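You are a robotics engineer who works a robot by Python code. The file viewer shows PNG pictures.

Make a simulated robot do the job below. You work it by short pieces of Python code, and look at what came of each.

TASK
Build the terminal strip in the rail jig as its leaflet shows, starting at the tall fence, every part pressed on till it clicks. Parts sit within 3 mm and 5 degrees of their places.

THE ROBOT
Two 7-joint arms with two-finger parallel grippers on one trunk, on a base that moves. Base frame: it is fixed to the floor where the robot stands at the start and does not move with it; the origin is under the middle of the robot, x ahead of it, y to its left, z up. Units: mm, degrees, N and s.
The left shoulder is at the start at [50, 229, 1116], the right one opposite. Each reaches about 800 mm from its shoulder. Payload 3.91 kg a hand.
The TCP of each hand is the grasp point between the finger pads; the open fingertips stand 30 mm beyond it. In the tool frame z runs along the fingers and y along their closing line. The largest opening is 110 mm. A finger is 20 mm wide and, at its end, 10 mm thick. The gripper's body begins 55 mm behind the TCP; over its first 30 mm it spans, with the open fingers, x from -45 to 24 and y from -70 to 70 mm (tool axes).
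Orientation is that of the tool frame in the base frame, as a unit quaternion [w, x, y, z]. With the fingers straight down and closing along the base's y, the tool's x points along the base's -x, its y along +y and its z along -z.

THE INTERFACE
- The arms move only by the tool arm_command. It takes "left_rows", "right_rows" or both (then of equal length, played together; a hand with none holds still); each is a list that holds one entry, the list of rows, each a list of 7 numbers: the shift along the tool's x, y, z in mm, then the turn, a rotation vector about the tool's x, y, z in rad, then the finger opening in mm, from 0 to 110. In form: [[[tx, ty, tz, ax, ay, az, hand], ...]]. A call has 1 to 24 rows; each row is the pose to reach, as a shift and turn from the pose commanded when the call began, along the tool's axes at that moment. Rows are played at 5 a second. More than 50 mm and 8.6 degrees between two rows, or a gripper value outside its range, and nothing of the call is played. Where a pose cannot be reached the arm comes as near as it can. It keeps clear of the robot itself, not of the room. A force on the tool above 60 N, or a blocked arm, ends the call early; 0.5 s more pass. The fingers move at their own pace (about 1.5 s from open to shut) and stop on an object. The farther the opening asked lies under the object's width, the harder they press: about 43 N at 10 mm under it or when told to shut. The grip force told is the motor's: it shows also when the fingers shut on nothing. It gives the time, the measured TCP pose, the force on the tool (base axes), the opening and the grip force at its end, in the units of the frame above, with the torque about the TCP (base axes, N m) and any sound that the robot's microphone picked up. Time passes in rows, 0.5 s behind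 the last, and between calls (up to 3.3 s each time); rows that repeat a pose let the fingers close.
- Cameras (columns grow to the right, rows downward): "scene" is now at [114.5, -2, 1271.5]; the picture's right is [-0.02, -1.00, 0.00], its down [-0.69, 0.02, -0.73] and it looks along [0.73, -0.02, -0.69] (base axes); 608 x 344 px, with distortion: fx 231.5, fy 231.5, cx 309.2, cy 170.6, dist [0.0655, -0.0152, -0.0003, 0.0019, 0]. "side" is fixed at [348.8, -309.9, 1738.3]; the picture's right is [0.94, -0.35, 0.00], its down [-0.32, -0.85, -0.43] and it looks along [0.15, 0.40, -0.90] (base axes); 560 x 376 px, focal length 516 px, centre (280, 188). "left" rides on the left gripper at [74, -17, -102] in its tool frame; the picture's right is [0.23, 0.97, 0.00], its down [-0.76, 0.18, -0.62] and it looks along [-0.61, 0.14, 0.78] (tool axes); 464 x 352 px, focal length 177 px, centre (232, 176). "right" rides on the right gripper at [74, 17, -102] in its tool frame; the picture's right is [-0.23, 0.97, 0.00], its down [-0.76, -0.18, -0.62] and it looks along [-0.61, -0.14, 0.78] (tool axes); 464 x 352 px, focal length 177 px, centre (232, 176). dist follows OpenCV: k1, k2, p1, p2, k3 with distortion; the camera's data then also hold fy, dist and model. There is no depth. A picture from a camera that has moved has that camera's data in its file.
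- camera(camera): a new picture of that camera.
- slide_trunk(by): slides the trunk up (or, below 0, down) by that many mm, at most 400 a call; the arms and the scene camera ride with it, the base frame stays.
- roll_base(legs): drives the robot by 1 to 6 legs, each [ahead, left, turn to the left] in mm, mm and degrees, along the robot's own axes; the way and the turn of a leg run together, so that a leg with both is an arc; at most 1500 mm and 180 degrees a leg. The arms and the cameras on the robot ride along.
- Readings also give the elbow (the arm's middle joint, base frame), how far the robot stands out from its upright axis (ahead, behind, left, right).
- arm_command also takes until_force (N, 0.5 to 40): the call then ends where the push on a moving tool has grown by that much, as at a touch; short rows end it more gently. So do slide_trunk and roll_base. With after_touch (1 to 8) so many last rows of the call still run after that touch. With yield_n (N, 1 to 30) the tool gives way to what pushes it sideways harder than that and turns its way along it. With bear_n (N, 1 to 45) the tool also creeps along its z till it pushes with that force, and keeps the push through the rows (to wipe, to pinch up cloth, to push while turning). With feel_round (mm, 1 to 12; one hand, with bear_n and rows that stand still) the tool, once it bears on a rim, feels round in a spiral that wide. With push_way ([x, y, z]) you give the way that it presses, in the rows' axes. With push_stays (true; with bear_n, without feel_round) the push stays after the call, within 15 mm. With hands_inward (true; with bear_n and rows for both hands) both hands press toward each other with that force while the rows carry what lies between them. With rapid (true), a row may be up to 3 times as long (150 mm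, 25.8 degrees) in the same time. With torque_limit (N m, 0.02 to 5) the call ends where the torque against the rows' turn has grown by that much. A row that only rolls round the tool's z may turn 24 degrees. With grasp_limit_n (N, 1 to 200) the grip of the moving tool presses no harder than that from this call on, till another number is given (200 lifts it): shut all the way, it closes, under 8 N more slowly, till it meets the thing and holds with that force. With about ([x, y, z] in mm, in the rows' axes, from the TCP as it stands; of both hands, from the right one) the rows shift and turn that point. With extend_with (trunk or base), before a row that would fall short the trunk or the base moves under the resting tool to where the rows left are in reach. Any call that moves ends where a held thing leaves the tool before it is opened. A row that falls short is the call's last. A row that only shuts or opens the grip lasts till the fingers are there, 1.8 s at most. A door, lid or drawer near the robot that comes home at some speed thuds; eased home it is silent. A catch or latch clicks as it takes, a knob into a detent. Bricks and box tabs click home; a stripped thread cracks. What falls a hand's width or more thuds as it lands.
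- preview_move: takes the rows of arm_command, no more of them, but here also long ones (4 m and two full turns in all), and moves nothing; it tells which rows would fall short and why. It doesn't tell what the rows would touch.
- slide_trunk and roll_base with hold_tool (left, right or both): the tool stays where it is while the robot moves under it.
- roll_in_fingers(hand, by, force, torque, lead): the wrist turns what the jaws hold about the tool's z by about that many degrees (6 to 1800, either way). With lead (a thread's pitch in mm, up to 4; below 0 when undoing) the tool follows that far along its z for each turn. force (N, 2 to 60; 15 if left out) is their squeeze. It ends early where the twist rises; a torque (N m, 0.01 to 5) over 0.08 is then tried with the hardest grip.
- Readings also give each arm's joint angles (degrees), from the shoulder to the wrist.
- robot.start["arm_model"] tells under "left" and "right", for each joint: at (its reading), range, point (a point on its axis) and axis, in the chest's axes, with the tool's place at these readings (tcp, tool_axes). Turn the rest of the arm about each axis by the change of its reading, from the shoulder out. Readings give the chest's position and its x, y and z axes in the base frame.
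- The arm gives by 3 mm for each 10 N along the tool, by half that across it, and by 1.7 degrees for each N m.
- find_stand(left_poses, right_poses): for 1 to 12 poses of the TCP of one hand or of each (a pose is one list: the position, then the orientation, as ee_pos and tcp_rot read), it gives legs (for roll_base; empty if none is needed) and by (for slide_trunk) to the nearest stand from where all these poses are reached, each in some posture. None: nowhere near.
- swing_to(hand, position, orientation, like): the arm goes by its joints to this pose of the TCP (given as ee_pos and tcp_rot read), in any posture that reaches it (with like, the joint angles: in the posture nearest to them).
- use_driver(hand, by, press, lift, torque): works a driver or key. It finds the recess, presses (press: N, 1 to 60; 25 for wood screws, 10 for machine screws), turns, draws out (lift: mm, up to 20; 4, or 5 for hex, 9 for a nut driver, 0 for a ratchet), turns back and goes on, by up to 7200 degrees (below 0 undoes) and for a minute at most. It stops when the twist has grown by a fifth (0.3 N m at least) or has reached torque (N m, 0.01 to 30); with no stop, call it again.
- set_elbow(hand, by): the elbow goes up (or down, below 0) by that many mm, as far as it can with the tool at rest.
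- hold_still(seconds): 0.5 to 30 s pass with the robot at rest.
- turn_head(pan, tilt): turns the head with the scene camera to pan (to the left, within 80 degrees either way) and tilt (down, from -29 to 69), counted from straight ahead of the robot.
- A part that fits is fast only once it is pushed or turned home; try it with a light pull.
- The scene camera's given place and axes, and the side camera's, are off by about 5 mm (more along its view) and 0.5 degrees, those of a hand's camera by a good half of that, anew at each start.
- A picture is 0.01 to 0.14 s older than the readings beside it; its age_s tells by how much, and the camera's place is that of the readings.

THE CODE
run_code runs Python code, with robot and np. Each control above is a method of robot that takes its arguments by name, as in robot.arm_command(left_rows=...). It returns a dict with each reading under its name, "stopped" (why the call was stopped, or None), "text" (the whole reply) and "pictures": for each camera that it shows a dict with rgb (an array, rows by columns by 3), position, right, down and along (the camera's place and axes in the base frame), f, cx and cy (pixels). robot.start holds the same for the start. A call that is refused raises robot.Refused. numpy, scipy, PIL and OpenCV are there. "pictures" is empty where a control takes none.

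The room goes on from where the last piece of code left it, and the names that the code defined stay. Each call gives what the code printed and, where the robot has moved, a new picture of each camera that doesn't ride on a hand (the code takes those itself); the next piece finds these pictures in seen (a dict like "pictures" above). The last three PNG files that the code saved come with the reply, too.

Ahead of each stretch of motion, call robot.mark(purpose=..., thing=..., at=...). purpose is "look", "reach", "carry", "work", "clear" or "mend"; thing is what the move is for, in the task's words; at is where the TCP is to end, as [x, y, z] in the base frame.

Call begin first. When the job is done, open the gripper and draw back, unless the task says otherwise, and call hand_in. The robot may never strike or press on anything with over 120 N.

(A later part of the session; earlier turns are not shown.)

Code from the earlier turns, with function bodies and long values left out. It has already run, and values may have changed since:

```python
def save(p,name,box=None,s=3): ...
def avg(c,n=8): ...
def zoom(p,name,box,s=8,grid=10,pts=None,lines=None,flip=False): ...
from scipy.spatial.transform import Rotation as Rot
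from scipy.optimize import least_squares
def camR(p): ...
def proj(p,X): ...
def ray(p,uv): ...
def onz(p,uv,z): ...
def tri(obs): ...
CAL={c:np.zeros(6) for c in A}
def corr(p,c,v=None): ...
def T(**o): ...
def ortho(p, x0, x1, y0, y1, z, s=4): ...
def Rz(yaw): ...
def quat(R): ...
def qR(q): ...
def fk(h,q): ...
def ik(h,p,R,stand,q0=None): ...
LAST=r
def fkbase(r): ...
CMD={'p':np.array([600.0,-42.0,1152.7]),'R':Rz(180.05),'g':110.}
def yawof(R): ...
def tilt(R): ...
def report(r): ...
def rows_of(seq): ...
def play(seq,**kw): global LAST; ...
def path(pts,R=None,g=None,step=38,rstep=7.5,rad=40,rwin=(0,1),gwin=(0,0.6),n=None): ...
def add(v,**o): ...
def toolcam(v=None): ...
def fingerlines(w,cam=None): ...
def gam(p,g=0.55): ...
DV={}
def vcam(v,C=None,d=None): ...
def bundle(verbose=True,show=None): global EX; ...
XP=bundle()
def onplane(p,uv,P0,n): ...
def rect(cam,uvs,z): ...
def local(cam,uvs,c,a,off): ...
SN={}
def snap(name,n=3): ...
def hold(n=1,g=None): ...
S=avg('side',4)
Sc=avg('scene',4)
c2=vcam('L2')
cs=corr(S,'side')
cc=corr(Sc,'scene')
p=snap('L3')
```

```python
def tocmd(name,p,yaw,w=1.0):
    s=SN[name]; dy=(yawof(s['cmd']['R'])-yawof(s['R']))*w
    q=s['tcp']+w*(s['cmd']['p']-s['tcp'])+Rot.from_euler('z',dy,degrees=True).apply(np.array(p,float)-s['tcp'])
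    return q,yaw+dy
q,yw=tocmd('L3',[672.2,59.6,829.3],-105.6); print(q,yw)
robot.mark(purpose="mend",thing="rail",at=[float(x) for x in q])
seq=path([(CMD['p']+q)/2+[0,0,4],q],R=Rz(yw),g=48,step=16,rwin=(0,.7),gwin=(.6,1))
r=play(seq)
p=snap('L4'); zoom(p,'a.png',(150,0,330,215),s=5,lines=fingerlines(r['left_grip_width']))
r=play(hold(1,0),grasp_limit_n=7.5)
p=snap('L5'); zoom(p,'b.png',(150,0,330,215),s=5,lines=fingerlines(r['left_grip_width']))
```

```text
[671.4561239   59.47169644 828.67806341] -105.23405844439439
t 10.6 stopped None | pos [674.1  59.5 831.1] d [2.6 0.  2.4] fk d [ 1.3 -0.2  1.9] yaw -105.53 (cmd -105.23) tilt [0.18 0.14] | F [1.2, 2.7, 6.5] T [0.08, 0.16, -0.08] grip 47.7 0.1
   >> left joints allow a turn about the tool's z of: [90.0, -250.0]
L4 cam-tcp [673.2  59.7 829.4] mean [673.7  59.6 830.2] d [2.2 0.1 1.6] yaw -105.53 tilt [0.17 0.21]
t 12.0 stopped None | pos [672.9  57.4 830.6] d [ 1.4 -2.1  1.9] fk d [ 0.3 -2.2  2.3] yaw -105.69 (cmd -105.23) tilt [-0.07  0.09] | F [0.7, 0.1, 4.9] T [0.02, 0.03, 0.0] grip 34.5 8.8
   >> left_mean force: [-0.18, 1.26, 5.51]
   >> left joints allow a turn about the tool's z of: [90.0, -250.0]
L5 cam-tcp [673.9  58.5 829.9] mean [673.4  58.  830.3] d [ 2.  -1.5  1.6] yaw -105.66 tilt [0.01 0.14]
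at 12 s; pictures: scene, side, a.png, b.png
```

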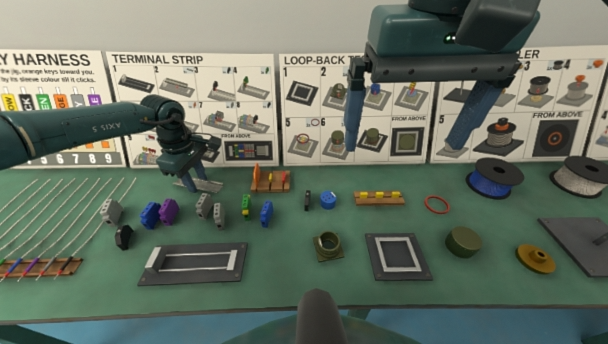

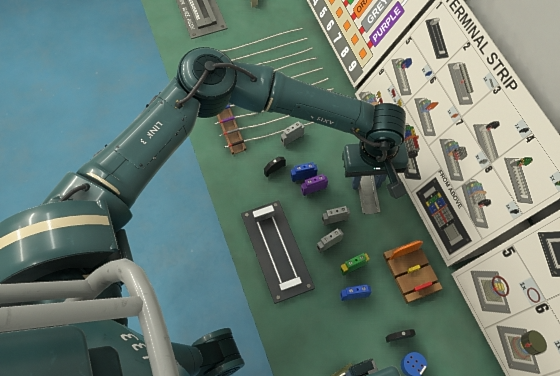

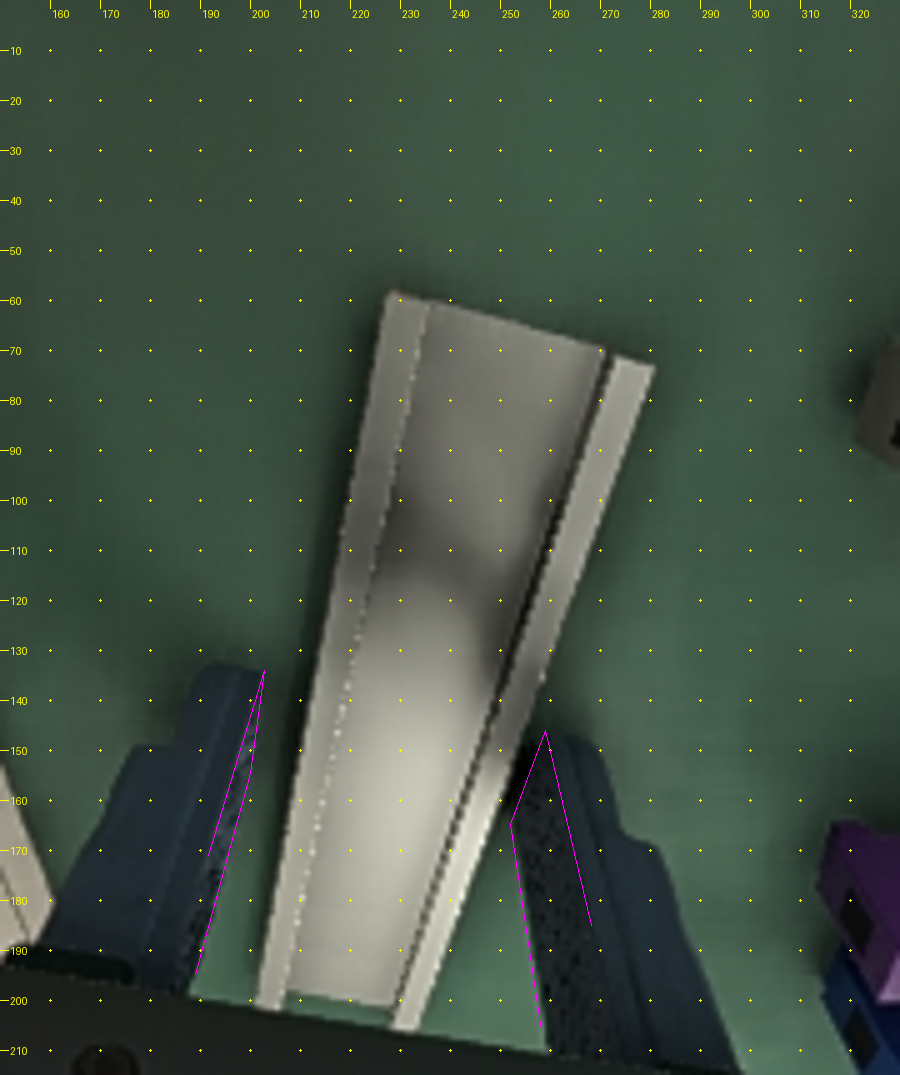

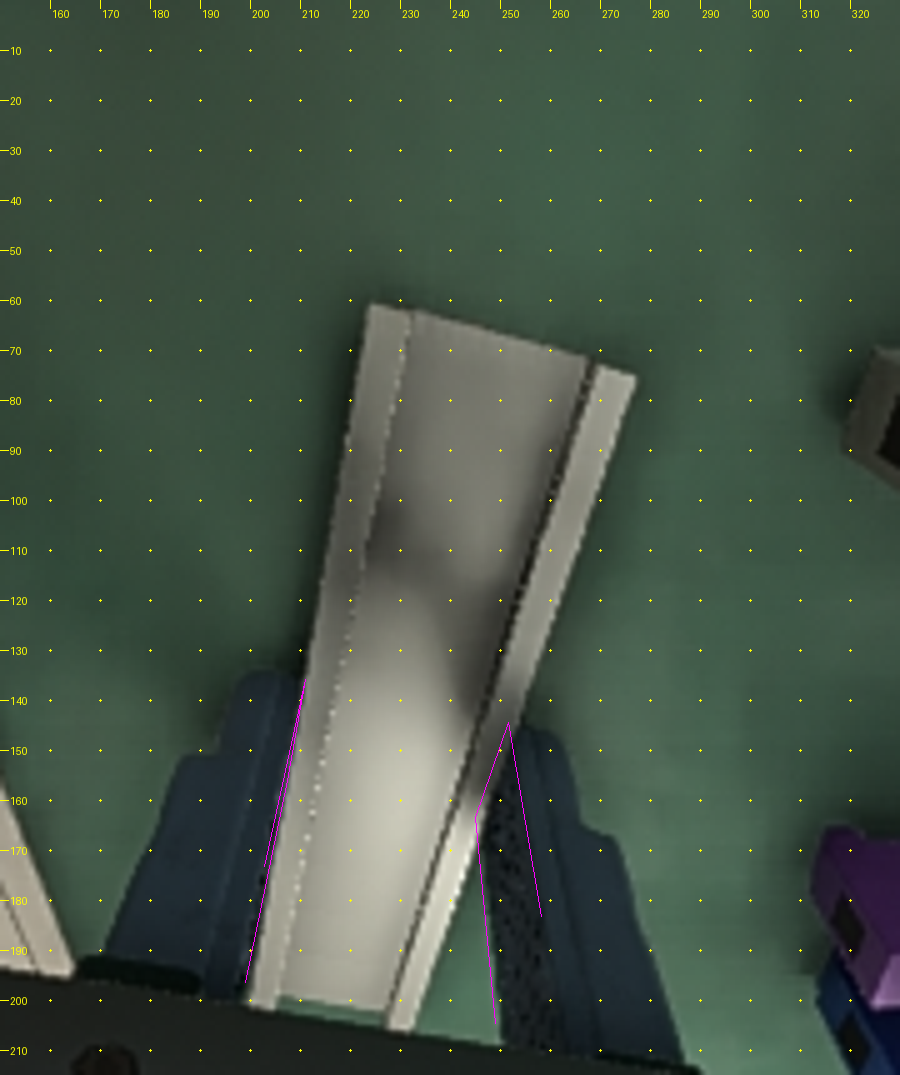

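```python
tcm=toolcam()
def pnp(cam,M,uv,x0,free=None,prior=None):
    M=np.array(M,float); uv=np.array(uv,float); x0=np.array(x0,float); free=list(range(6)) if free is None else free
    def full(y): x=x0.copy(); x[free]=y; return x
    def f(y):
        x=full(y); r=((proj(cam,Rot.from_rotvec(np.radians(x[3:])).apply(M)+x[:3])-uv)/0.3).ravel()
        return r if prior is None else np.r_[r,(x-x0)/prior]
    s=least_squares(f,x0[free]); return full(s.x).round(2),(s.fun[:uv.size]*0.3).round(1)
RM=[[65,-17.5,0],[65,17.5,0],[-65,17.5,0],[-65,-17.5,0]]
uv=[(223.4,60.4),(277.6,75.0),(232.6,206.5),(199.8,201.2)]
print(pnp(tcm,RM,uv,[0,0,25,0,0,0])); print(pnp(tcm,RM,uv,[0,0,25,0,0,0],[0,1,2,5]))
for z in (22.5,24,26): print(z,[onz(tcm,u,z).round(1) for u in uv])
zoom(SN['L3'],'a.png',(335,105,464,240),s=9,pts=proj(vcam('L3'),[XP[k] for k in ('pu','b1','k1')]))
zoom(SN['L5'],'b.png',(305,55,464,240),s=7,pts=proj(vcam('L5'),[XP[k] for k in ('pu','b1','k1','g2','s_fl')]))
```

```text
(array([-1.28,  0.34, 25.95, -0.44,  1.36, -0.28]), array([-0. , -0. ,  0. , -0. , -0.4, -0. ,  0.4,  0.1]))
(array([-1.53,  0.52, 27.42,  0.  ,  0.  , -0.15]), array([ 0.6, -0. , -0.6, -0.3, -0.5,  0.1,  0.4,  0.4]))
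22.5 [array([ 63.8, -17.4,  22.5]), array([63.9, 17.1, 22.5]), array([-60.8,  17.4,  22.5]), array([-60.7, -17.2,  22.5])]
24 [array([ 63.7, -17.4,  24. ]), array([63.8, 17.4, 24. ]), array([-62.4,  17.8,  24. ]), array([-62.4, -17.2,  24. ])]
26 [array([ 63.5, -17.5,  26. ]), array([63.6, 17.9, 26. ]), array([-64.6,  18.3,  26. ]), array([-64.5, -17.2,  26. ])]
at 12 s; pictures: a.png, b.png
```

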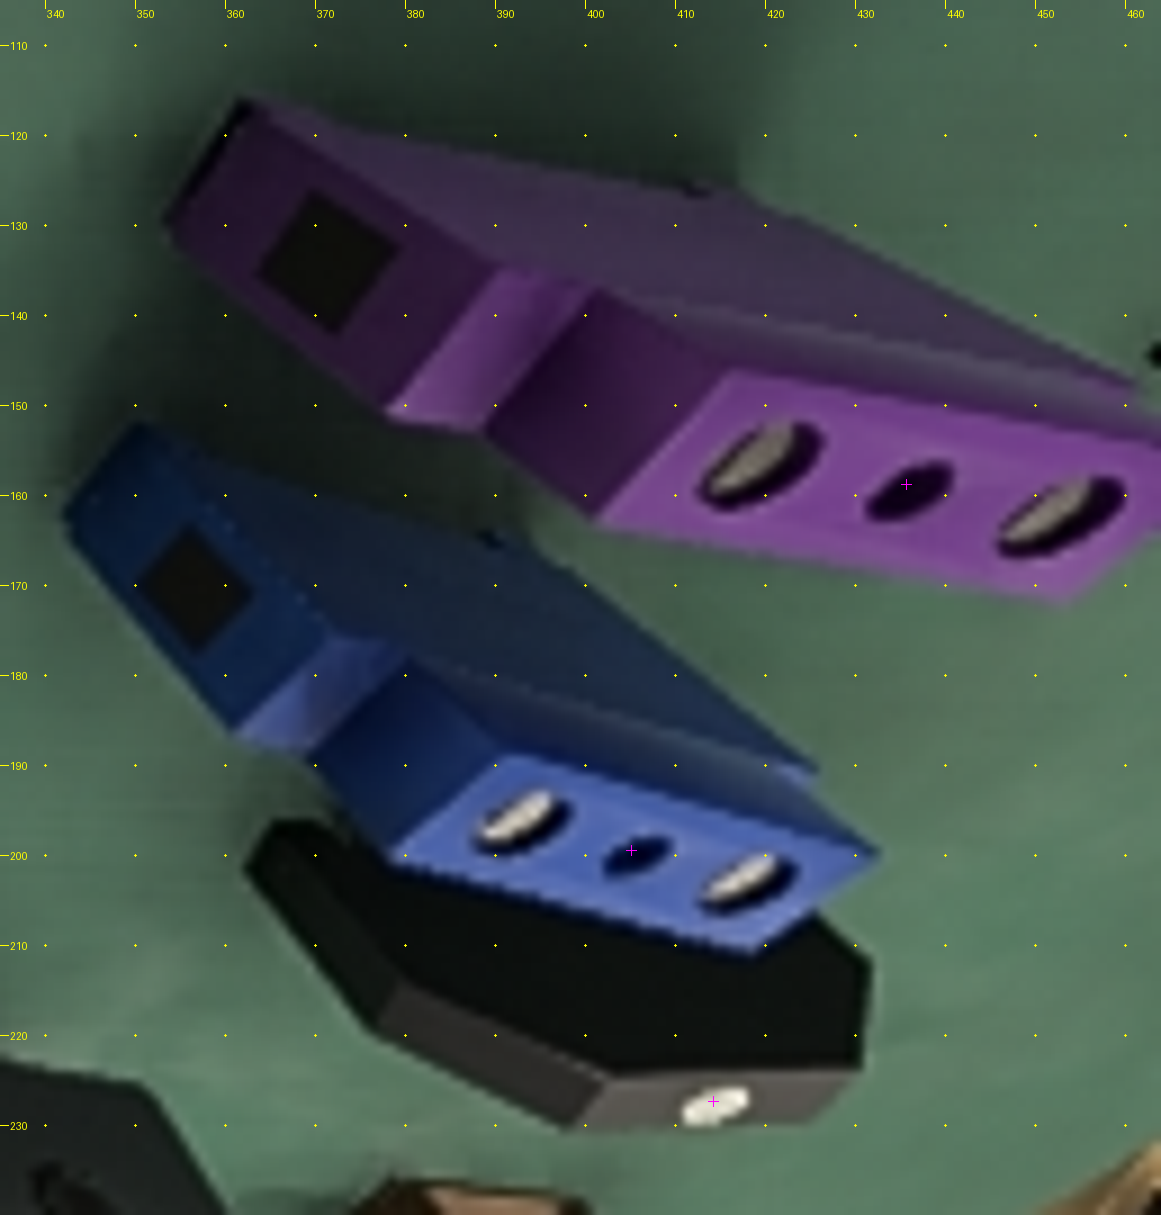

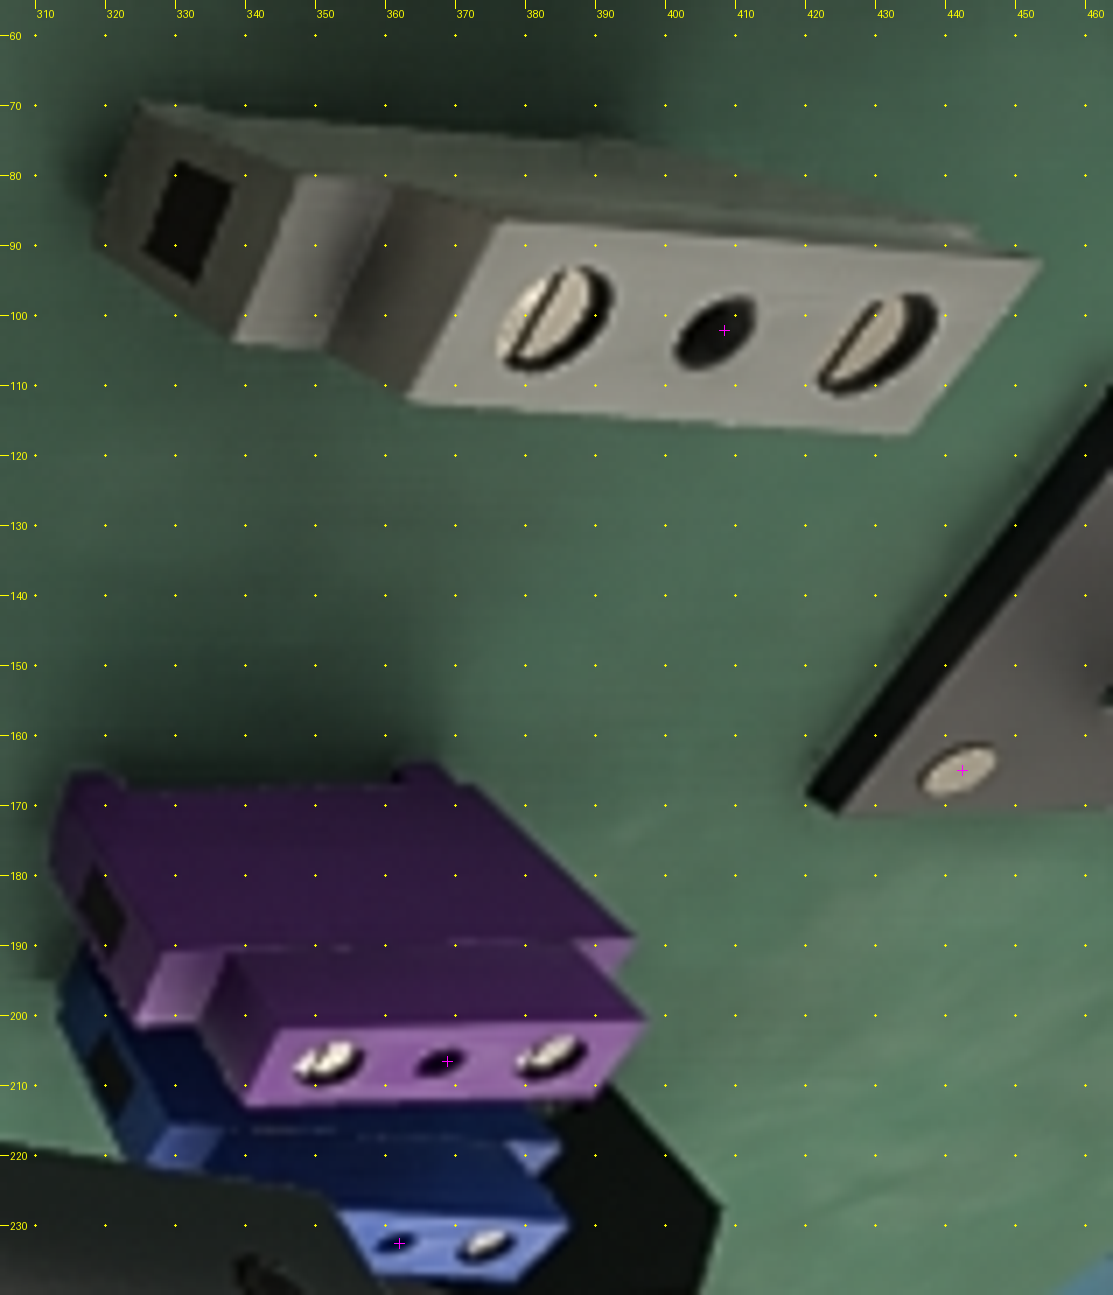

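```python
add('L3',pu=(436.0,159.5),b1=(405.7,200.1),k1=(414.4,227.7),pu_t1=(416.2,146.0),pu_t4=(400.8,163.2),pu_t3=(453.5,172.3),pu_s1=(390.7,134.4),pu_s4=(377.5,150.8),pu_f1=(361.7,115.5),pu_s2=(462,148.2),b1_t1=(391,188.1),b1_t2=(433,199.6),b1_t3=(418.7,211.1),b1_t4=(377.7,200.4))
add('L5',pu=(367.8,206.7),b1=(361.3,232.3),g2=(407.1,102.5),s_fl=(441.9,165.0),pu_t1=(345,201.8),pu_t2=(397.8,200.5),pu_t3=(389.8,211.8),pu_t4=(339.7,213.2),pu_s1=(328.5,190.8),pu_s4=(324.2,201.8),pu_s2=(395.9,188.7),pu_f1=(315.3,165.3),b1_t2=(386.4,229.2),b1_t3=(379,238.2),jc_t=(424.5,171.5),jc_b=(419.8,168.4))
add('L1',pu_t1=(357,117.8),pu_t2=(396.3,124.6),pu_t3=(387,137.5),pu_t4=(349.5,130.7),pu_s1=(343.3,111.5),pu_s4=(336,123.8),pu_s2=(393.5,121.3),pu_f1=(329,100.5),b1_t1=(346.3,150.8),b1_t2=(378,160.3),b1_t3=(369,170.2),b1_t4=(338.3,160.9),jc_t=(409.3,126),jc_b=(406,124))
XP=bundle(show=('pu','b1','jc','s_','tf','lf','k'))
tcm=toolcam(); print(pnp(tcm,RM,uv,[0,0,25,0,0,0]))
```

```text
cost 81.40225816690557 292 EX [  9.5  30.   23.1 -62.4  45.   24.7]
scene [-6.12  1.44  6.33  0.15  0.02  0.14] [1.26 1.66 1.21 0.17 0.13 0.11]
side [ 0.54 -2.46  2.94 -0.19 -0.01 -0.1 ] [2.72 2.48 1.65 0.14 0.16 0.11]
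left [ 3.2  -0.66 -2.38 -0.    0.23  0.12] [0.29 0.43 0.55 0.11 0.09 0.08]
right [ 0.19 -0.66 -4.84 -0.05 -0.06  0.26] [1.32 1.54 1.29 0.19 0.17 0.14]
  view scene [ 0.25  0.1  -0.22 -0.    0.01  0.01]
  view left [-0.01  0.45 -0.49  0.03 -0.    0.05]
  view right [ 0.02 -0.06 -0.14 -0.   -0.01  0.03]
  view L0 [ 0.14 -0.64  0.35 -0.09 -0.01  0.03]
  view L1 [-0.35 -0.31 -0.26  0.03  0.06 -0.07]
  view S1 [-0.39 -0.06  0.27  0.01 -0.01 -0.  ]
  view L2 [ 0.  0. -0.  0. -0. -0.]
  view L3 [-0.22 -0.08  0.23  0.01 -0.02  0.08]
  view L4 [ 0.  0. -0. -0.  0.  0.]
  view L5 [ 0.28  0.05 -0.22 -0.02  0.02 -0.05]
s_nl [425.7  78.7 804.3] [0.6 0.6 0.8] maxerr 0.3
s_fl [485.6  78.7 804.3] [0.6 0.5 0.8] maxerr 0.1
s_nr [426.3 -95.1 804.3] [0.7 0.6 0.8] maxerr 0.2
s_fr [486.1 -95.  804.3] [0.6 0.6 0.8] maxerr 0.3
k1 [512.9 155.1 835.8] [0.5 0.5 0.8] maxerr 0.2
k2 [ 602.  -236.   835.8] [0.8 0.7 0.8] maxerr 0.3
b1 [561.4 118.4 844.3] [0.5 0.4 0.8] maxerr 0.2
pu [570.1  84.9 844.3] [0.5 0.4 0.7] maxerr 0.3
tf_nl [435.7  70.1 831. ] [0.6 0.5 0.8] maxerr 0.5
tf_nr [435.5  56.8 831. ] [0.6 0.5 0.8] maxerr 0.7
tf_fl [475.9  70.1 831. ] [0.5 0.5 0.8] maxerr 0.5
tf_fr [475.8  57.1 831. ] [0.5 0.5 0.8] maxerr 0.4
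lf_nl [435.7 -73.2 806.8] [0.7 0.6 0.9] maxerr 0.2
lf_nr [435.6 -86.4 806.8] [0.7 0.6 0.9] maxerr 0.3
lf_fl [476.1 -73.8 806.9] [0.7 0.6 0.9] maxerr 0.4
lf_fr [476.4 -86.4 806.9] [0.7 0.6 0.9] maxerr 0.5
pu_t1 [588.8  79.2 844.1] [0.5 0.4 0.8] maxerr 0.5
pu_t4 [589.1  90.8 844.8] [0.5 0.4 0.8] maxerr 0.1
pu_t3 [551.5  91.  844.6] [0.6 0.5 0.8] maxerr 0.3
pu_s1 [595.7  79.  832.1] [0.5 0.4 0.8] maxerr 0.3
pu_s4 [596.2  90.7 832.6] [0.5 0.5 0.9] maxerr 0.3
pu_f1 [593.5  79.1 797.4] [0.6 0.4 1. ] maxerr 0.2
pu_s2 [544.5  79.  832.3] [0.6 0.5 0.8] maxerr 0.5
b1_t1 [579.4 110.3 844. ] [1.  0.6 1.1] maxerr 0.0
b1_t2 [542.1 114.6 844. ] [0.7 0.5 0.8] maxerr 0.2
b1_t3 [543.4 126.7 844.9] [0.7 0.6 0.8] maxerr 0.2
b1_t4 [581.3 122.  844.8] [1.  0.7 1.1] maxerr 0.0
pu_t2 [552.3  78.4 844.8] [0.6 0.5 0.8] maxerr 0.2
jc_t [494.4  86.6 802.8] [1.  0.6 1.1] maxerr 0.0
jc_b [495.4  86.2 798.6] [1.  0.6 1.1] maxerr 0.1
(array([-1.27,  0.34, 25.93, -0.44,  1.32, -0.28]), array([-0. , -0. ,  0. , -0. , -0.4, -0. ,  0.4,  0.1]))
at 12 s; pictures: none, as the robot has not moved
```

```python
robot.mark(purpose="carry",thing="rail",at=[455.8,-9.3,836])
p0=CMD['p']
seq=path([p0+[0,0,72],[455.5,-9.5,900],[455.5,-9.5,872]],R=Rz(-89.6),step=32,rad=30,rwin=(.2,.85))
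r=play(seq+[seq[-1]],grasp_limit_n=12)
p=snap('L6'); zoom(p,'a.png',(160,0,330,215),s=6,pts=proj(vcam('L6'),[XP[k] for k in XP if k[:2] in('s_','tf','lf')]))
```

```text
t 15.1 stopped None | pos [455.8  -9.  870.3] d [ 0.3  0.5 -1.7] fk d [-0.5  0.3 -0.8] yaw -89.84 (cmd -89.60) tilt [0.08 0.24] | F [-0.1, -0.8, 0.3] T [0.05, -0.01, -0.03] grip 34.5 8.9
   >> left joints allow a turn about the tool's z of: [150.0, -190.0]
L6 cam-tcp [456.5  -8.5 872. ] mean [456.1  -8.7 871.1] d [ 0.6  0.8 -0.9] yaw -89.86 tilt [0.14 0.25]
at 15 s; pictures: scene, side, a.png
```

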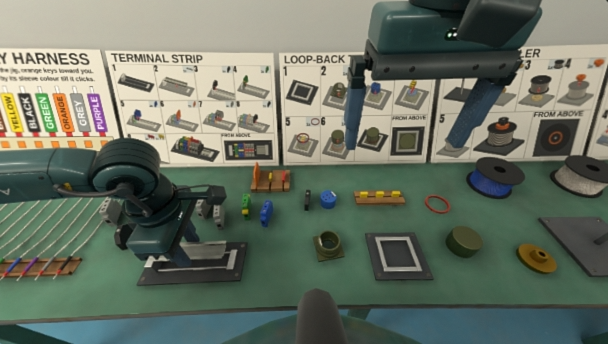

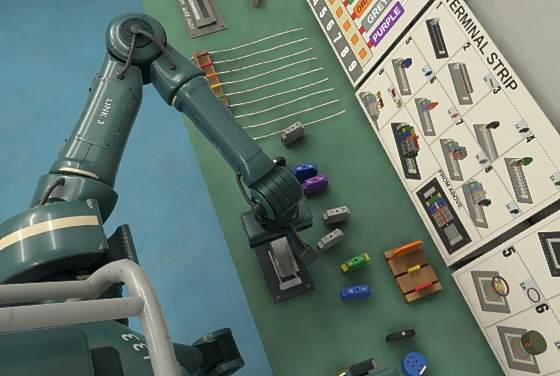

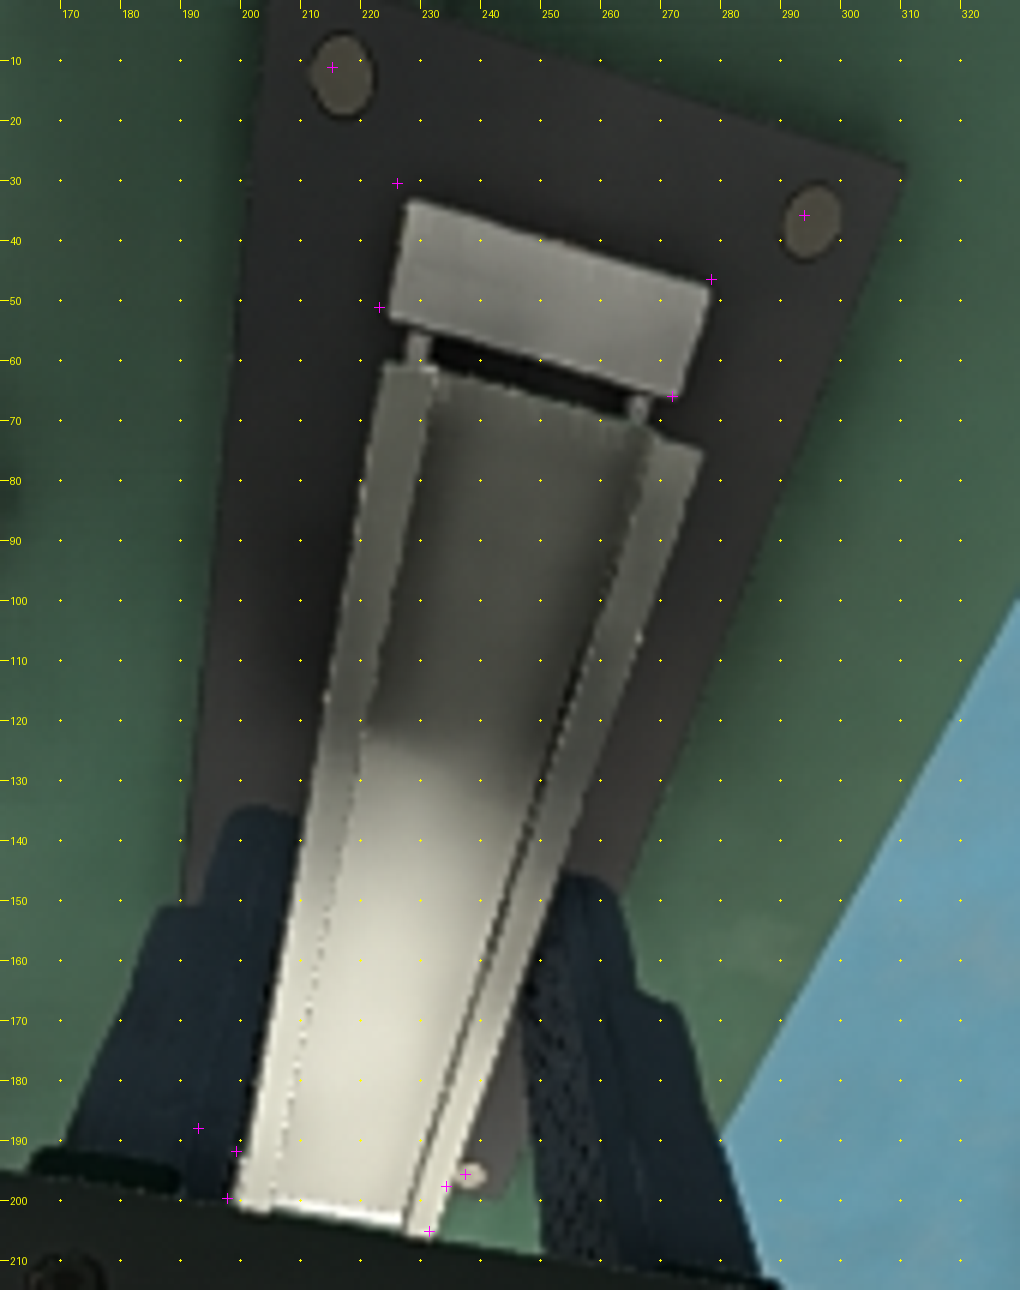

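```python
from scipy.ndimage import map_coordinates, gaussian_filter1d
def xf(x,M): return Rot.from_rotvec(np.radians(x[3:6])).apply(np.array(M,float))+x[:3]
def edgepts(img,a,b,w=2.5,sp=1.5,trim=1.5):
    L=np.linalg.norm(b-a)
    if L<2*trim+1: return np.zeros((0,2)),np.zeros(0)
    d=(b-a)/L; n=np.array([-d[1],d[0]]); ts=np.arange(trim,L-trim,sp); s=np.arange(-w-1,w+1.01,0.1)
    out=[];wt=[]
    G=a+ts[:,None,None,None]*d+s[None,:,None,None]*n+np.array([-.7,0,.7])[None,None,:,None]*d
    V=np.stack([map_coordinates(img[...,c],[G[...,1]-.5,G[...,0]-.5],order=1,mode='nearest') for c in range(3)],-1).mean(2)
    g=np.linalg.norm(gaussian_filter1d(V,6,axis=1,order=1),axis=2)*10
    for i,t in enumerate(ts):
        j=10+np.argmax(g[i,10:-10]); q=a+t*d+s[j]*n
        if 10<j<len(s)-11 and g[i,j]>3 and 1<q[0]<img.shape[1]-1 and 1<q[1]<img.shape[0]-1: out.append(q); wt.append(g[i,j])
    return np.array(out).reshape(-1,2),np.array(wt)
def edgefit(cam,rgb,model,x0,free,prior=None,ws=(3,2,1.2),draw=None,s=8,pad=12,g=0.7):
    """model(x) -> list of 3D segments"""
    img=255*(rgb/255.)**1.0; x=np.array(x0,float); x0=x.copy()
    def segs(x): return proj(cam,np.array(model(x)).reshape(-1,3)).reshape(-1,2,2)
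    for w in ws:
        E=[edgepts(img,a,b,w)[0] for a,b in segs(x)]
        def res(x):
            r=[]
            for (a,b),q in zip(segs(x),E):
                d=(b-a)/np.linalg.norm(b-a); r.append((q-a)@np.array([-d[1],d[0]]))
            return r
        def f(y):
            z=x.copy(); z[free]=y; r=np.concatenate(res(z))/0.5
            return r if prior is None else np.r_[r,(y-x0[free])/prior]
        x[free]=least_squares(f,x[free],loss='soft_l1').x
    print('  fit',x.round(2),'edges',[(len(r),round(float(np.median(r)),2) if len(r) else None) for r in res(x)])
    if draw:
        L=segs(x); lo=np.maximum(L.reshape(-1,2).min(0)-pad,0).astype(int); hi=np.minimum(L.reshape(-1,2).max(0)+pad,rgb.shape[1::-1]).astype(int)
        s=min(s,1300//max(hi-lo))
        zoom((255*(rgb/255.)**g).astype(np.uint8),draw,(int(lo[0]),int(lo[1]),int(hi[0]),int(hi[1])),s=int(s),lines=L)
    return x
def poly(P,closed=True): 
    P=list(P); return [(P[i],P[(i+1)%len(P)]) for i in range(len(P)-(0 if closed else 1))]
def rectm(x): # x: pose + length (own x) + width (own y)
    a,b=x[6]/2,x[7]/2; return poly(xf(x,[[a,b,0],[-a,b,0],[-a,-b,0],[a,-b,0]]))
add('L6',s_fr=(217,12.5),s_nr=(295.3,36.8),s_nl=(238,195.7))
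XP=bundle(verbose=False); tcm=toolcam(); print(DV['L6'].round(2),CAL['left'].round(2))
def tcp_of(name):
    c=vcam(name); R=camR(c).T@camR(tcm); return c['position']-R@tcm['position'],R
t,R=tcp_of('L6'); print(t,yawof(R),tilt(R)); print([XP[k].round(1) for k in XP if k[:2]=='s_'])
c6=vcam('L6')
x=edgefit(c6,SN['L6']['rgb'],rectm,[455.8,-80,806.8,0,0,0,40,12.5],[0,1,5,6,7],draw='a.png')
def railm(x):
    a=x[6]/2;b=x[7]/2
    return [xf(x,s) for s in ([[a,-b,0],[-a,-b,0]],[[a,b,0],[-a+10,b,0]],[[a,b,0],[a,12,0]],[[a,-b,0],[a,-12,0]],[[-a,b,0],[-a,11,0]],[[-a,-b,0],[-a,-11,0]])]
x=edgefit(tcm,SN['L6']['rgb'],railm,[-1.3,.3,26,0,1.3,-.3,130,35],[0,1,2,4,5],draw='b.png')
x=edgefit(tcm,SN['L5']['rgb'],railm,[-1.3,.3,26,0,1.3,-.3,130,35],[0,1,2,4,5])
x=edgefit(tcm,SN['L5']['rgb'],railm,[-.5,.3,26,0,0,-.3,128,35],[0,1,2,5,6])
```

```text
[-0.46 -0.08 -0.33  0.01  0.01  0.05] [ 3.25 -0.61 -2.48 -0.02  0.25  0.11]
[456.67221647  -8.86819153 871.36040357] -89.82535618493749 [0.17340997 0.27193996]
[array([425.5,  78.8, 804.2]), array([485.2,  78.8, 804.2]), array([425.7, -95. , 804.1]), array([485.6, -94.9, 804.1])]
  fit [455.47 -79.42 806.8    0.     0.    -0.05  39.95  12.41] edges [(32, 0.01), (11, -0.01), (34, 0.01), (12, 0.01)]
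  fit [ -1.26   0.25  25.93   0.     0.99   0.01 130.    35.  ] edges [(94, 0.0), (87, 0.0), (4, -0.06), (4, -0.11), (2, 0.15), (3, -0.21)]
  fit [ -1.34   0.33  26.13   0.     0.86   0.   130.    35.  ] edges [(94, 0.0), (87, -0.0), (4, -0.15), (5, -0.0), (2, 0.24), (3, -0.19)]
  fit [ -0.39   0.29  25.62   0.     0.     0.07 127.93  35.  ] edges [(94, 0.0), (87, -0.0), (4, -0.07), (5, -0.04), (2, 0.01), (3, 0.04)]
at 15 s; pictures: a.png, b.png
```

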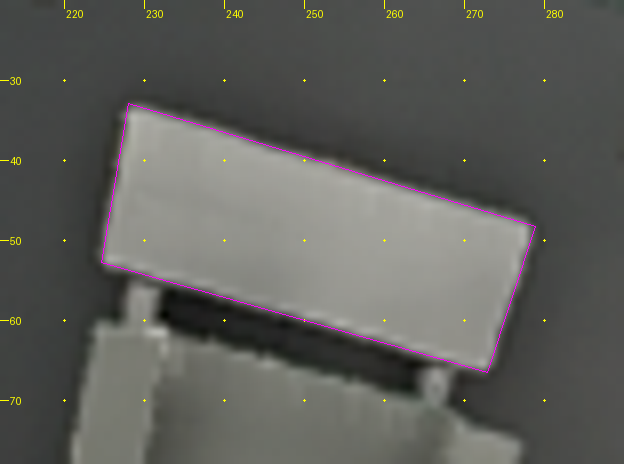

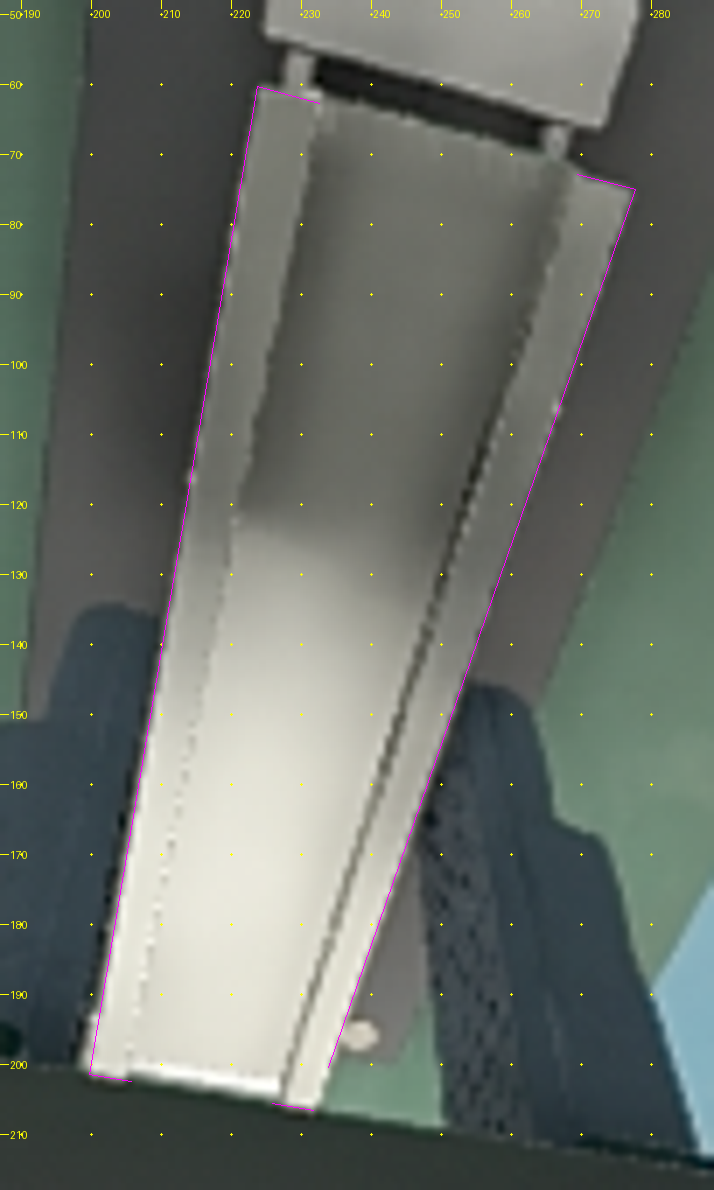

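```python
OFF=CMD['p']-t; DY=yawof(CMD['R'])-yawof(R); print(OFF,DY)
seq=path([np.array([455.7,-10.2,862])+OFF,np.array([455.7,-9.4,841])+OFF],R=Rz(-89.95+DY),step=9,rwin=(0,.4))
r=play(seq+[seq[-1]])
p=snap('L7'); zoom(p,'a.png',(160,0,330,215),s=6)
x=edgefit(vcam('L7'),SN['L7']['rgb'],lambda x:[rectm(x)[i] for i in (1,2,3)],[455.5,-79.4,806.8,0,0,0,40,12.4],[0,1,2,5],draw='b.png')
x=edgefit(tcm,SN['L7']['rgb'],railm,[-1.3,.3,26,0,1.3,-.3,130,35],[0,1,2,4,5])
```

```text
[-1.17221647 -0.63180847  0.63959643] 0.2253561849374961
t 16.4 stopped None | pos [456.2  -9.  843. ] d [1.7 1.  1.4] fk d [1.2 1.5 0.6] yaw -89.84 (cmd -89.72) tilt [0.16 0.16] | F [0.8, -0.5, -0.3] T [-0.01, 0.01, -0.01] grip 34.5 8.8
   >> left joints allow a turn about the tool's z of: [150.0, -190.0]
L7 cam-tcp [455.9  -8.2 842.2] mean [456.1  -8.6 842.6] d [1.5 1.4 1. ] yaw -89.88 tilt [0.14 0.18]
  fit [454.51 -79.28 807.09   0.     0.    -0.01  40.    12.4 ] edges [(14, 0.0), (41, 0.01), (15, 0.0)]
  fit [ -0.14   0.24  25.47   0.     0.83  -0.04 130.    35.  ] edges [(95, -0.0), (88, -0.01), (1, 0.89), (2, 0.28), (2, -0.05), (3, -0.1)]
at 16 s; pictures: scene, side, a.png, b.png
```

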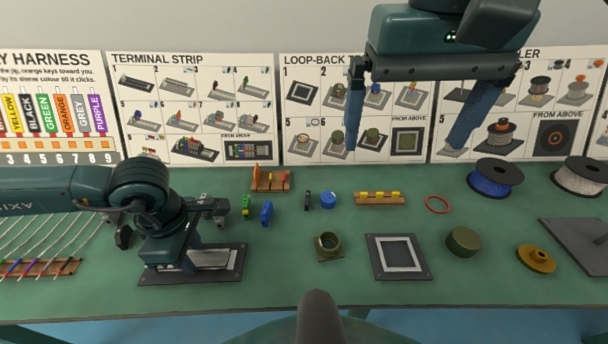

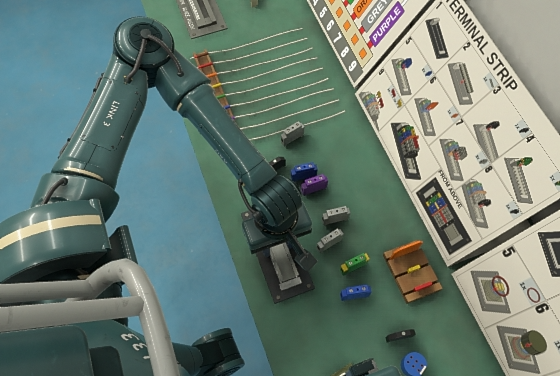

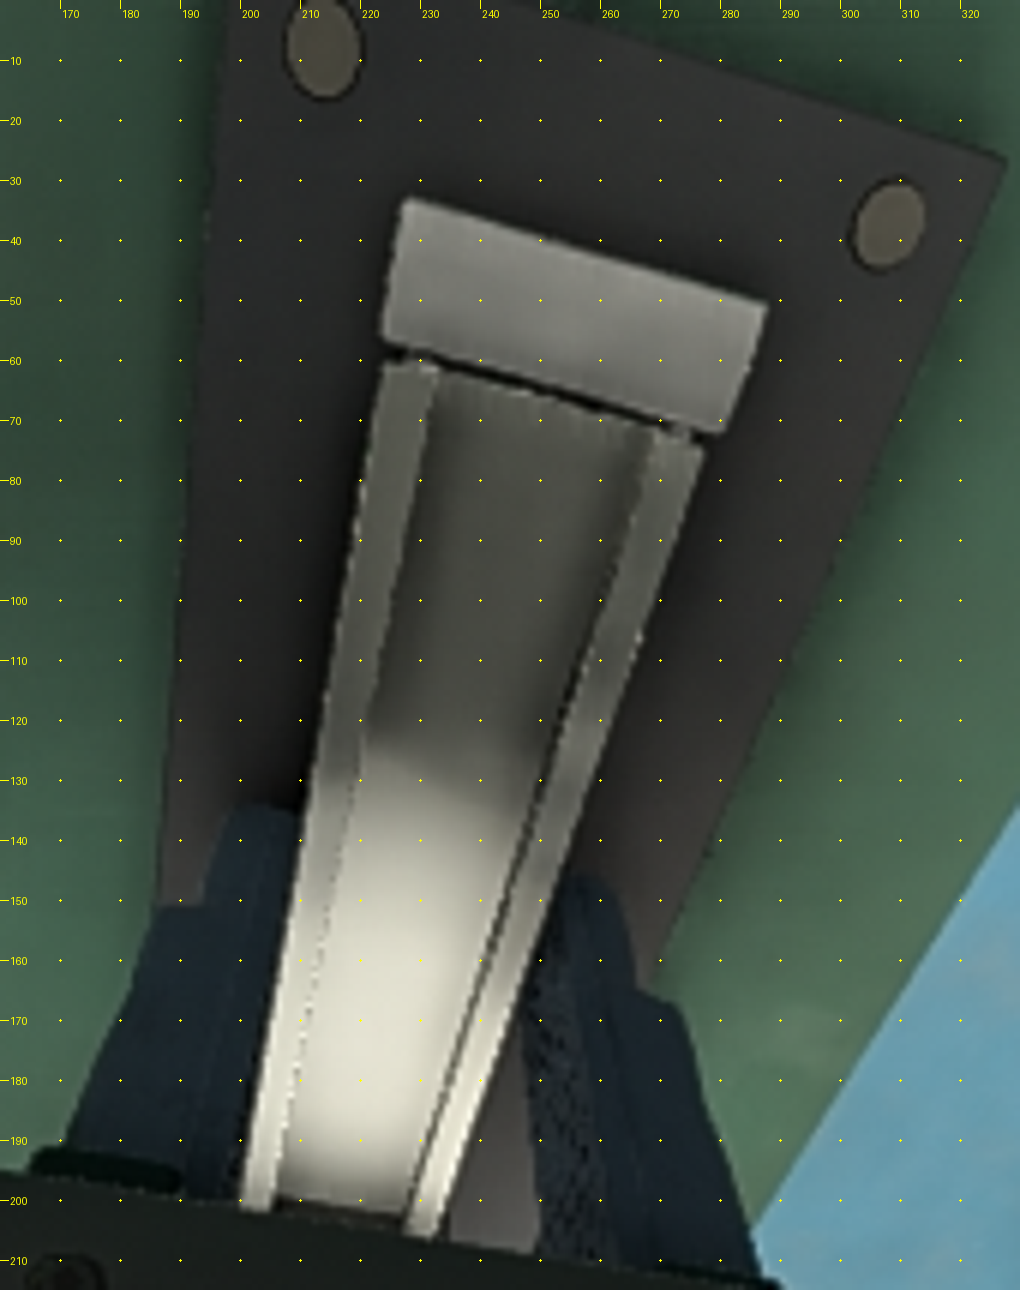

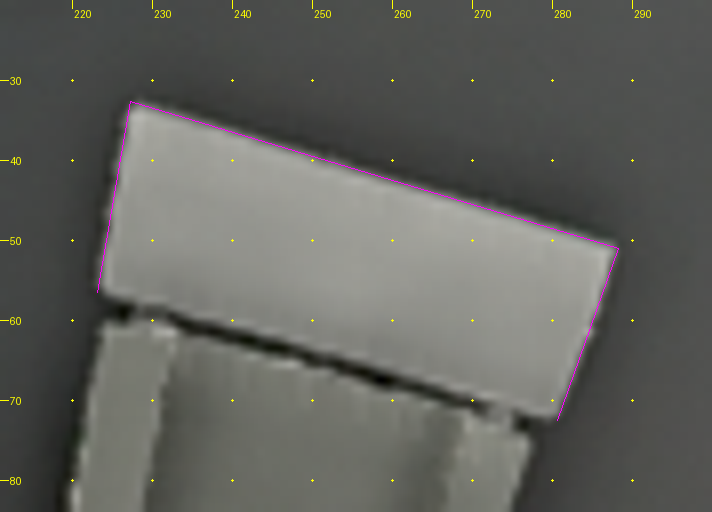

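```python
def rel(ds,g=None,**kw): 
    return play([(CMD['p']+np.array(d,float),CMD['R'],CMD['g'] if g is None else g) for d in ds],**kw)
r=rel([[-1.5,-.6,-1],[-1.6,-.6,-2],[-1.6,-.6,-3.5],[-1.6,-.6,-5.5],[-1.6,-.6,-7.5],[-1.6,-.6,-7.5]])
p=snap('L8'); zoom(p,'a.png',(160,0,330,215),s=6)
def fence(name,draw=None,g=(455.5,-79.4,806.8)):
    return edgefit(vcam(name),SN[name]['rgb'],lambda x:[rectm(x)[i] for i in (1,2,3)],[*g,0,0,0,40,12.4],[0,1,2,5],draw=draw,ws=(4,2,1.2))
x=fence('L8')
```

```text
t 17.7 stopped None | pos [454.2  -9.8 838.8] d [1.3 0.8 4.7] fk d [-0.1  1.9  4.9] yaw -89.84 (cmd -89.72) tilt [0.16 0.16] | F [-4.1, 3.3, 14.5] T [-0.02, -0.01, 0.04] grip 34.3 8.4
   >> left joints allow a turn about the tool's z of: [150.0, -190.0]
L8 cam-tcp [453.3  -8.7 839.9] mean [453.7  -9.2 839.4] d [0.8 1.4 5.2] yaw -89.85 tilt [0.15 0.22]
  fit [454.58 -79.17 807.09   0.     0.     0.01  40.    12.4 ] edges [(14, -0.05), (42, 0.0), (15, -0.01)]
at 18 s; pictures: scene, side, a.png
```

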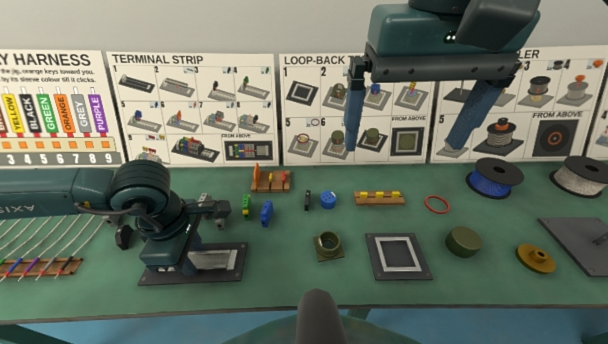

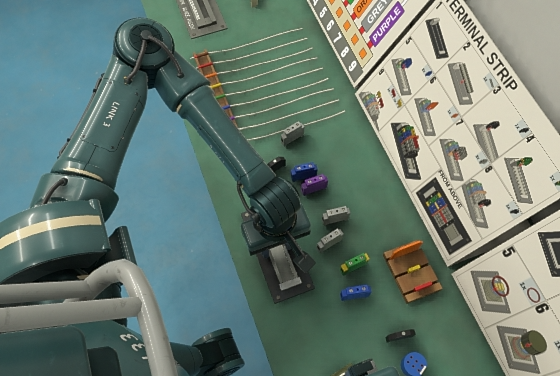

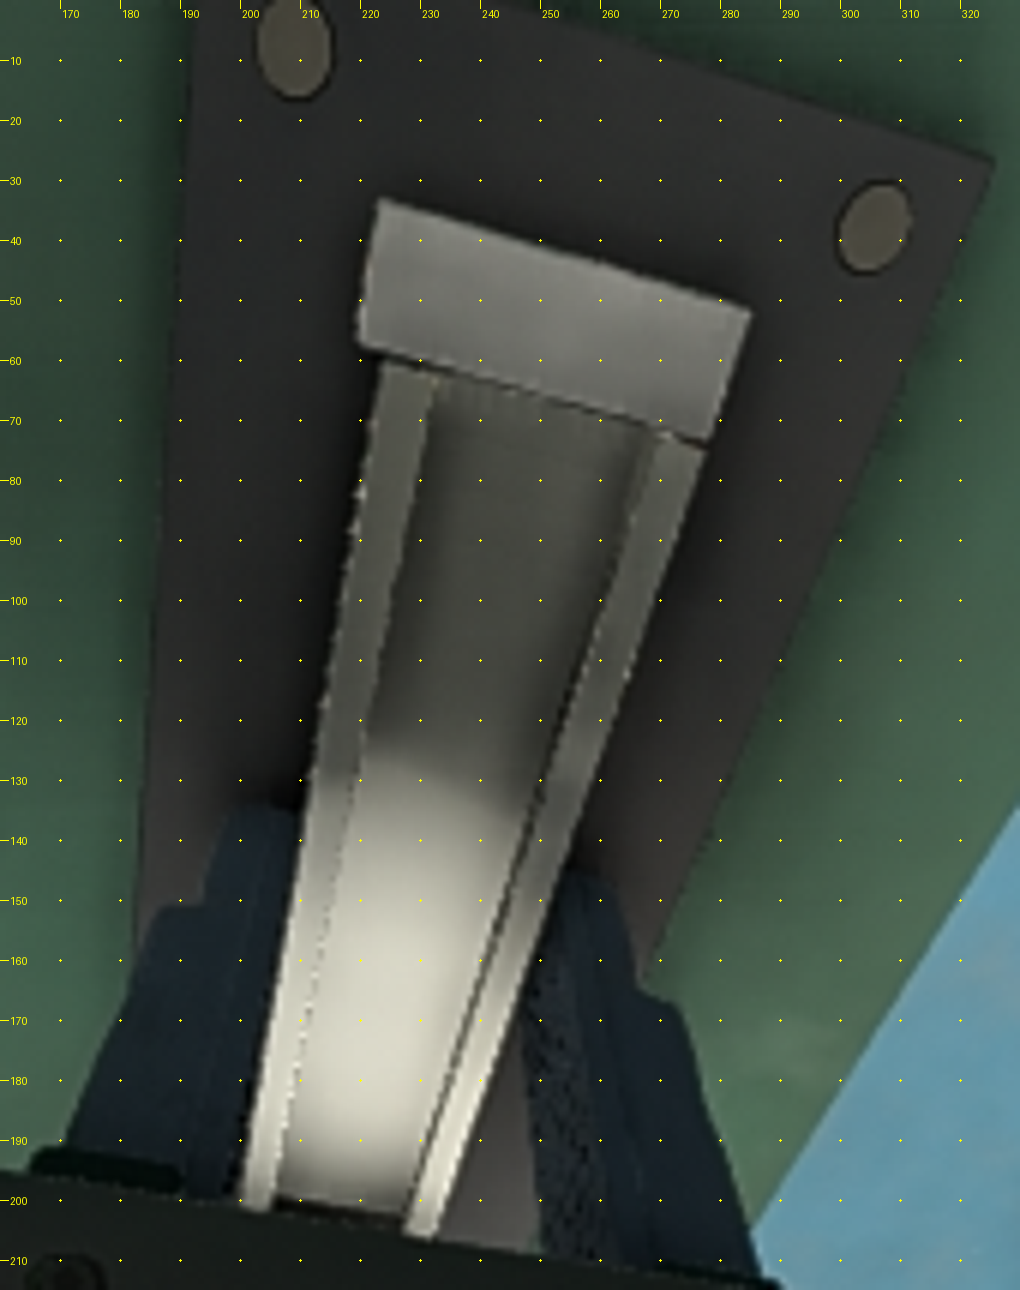

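```python
r=rel([[0,0,2],[0.1,0,3.6],[0.3,0,3.6],[0.3,0,3.6],[0.3,0,3.6]])
p=snap('L9'); zoom(p,'a.png',(160,0,330,215),s=6)
x=fence('L9')
```

```text
t 18.8 stopped None | pos [454.8  -8.8 837.5] d [ 1.6  1.8 -0.2] fk d [2.4 0.9 0.2] yaw -90.00 (cmd -89.72) tilt [0.08 0.24] | F [-0.2, -0.6, -0.1] T [0.0, -0.01, 0.01] grip 34.3 9.0
   >> left_mean force: [-0.97, 0.36, 0.63]
   >> left joints allow a turn about the tool's z of: [150.0, -190.0]
L9 cam-tcp [455.3  -9.6 837.1] mean [455.1  -9.2 837.3] d [ 1.8  1.4 -0.4] yaw -89.99 tilt [0.08 0.2 ]
  fit [454.42 -79.1  806.05   0.     0.     0.01  40.    12.4 ] edges [(14, 0.01), (42, 0.0), (15, 0.03)]
at 19 s; pictures: scene, side, a.png
```

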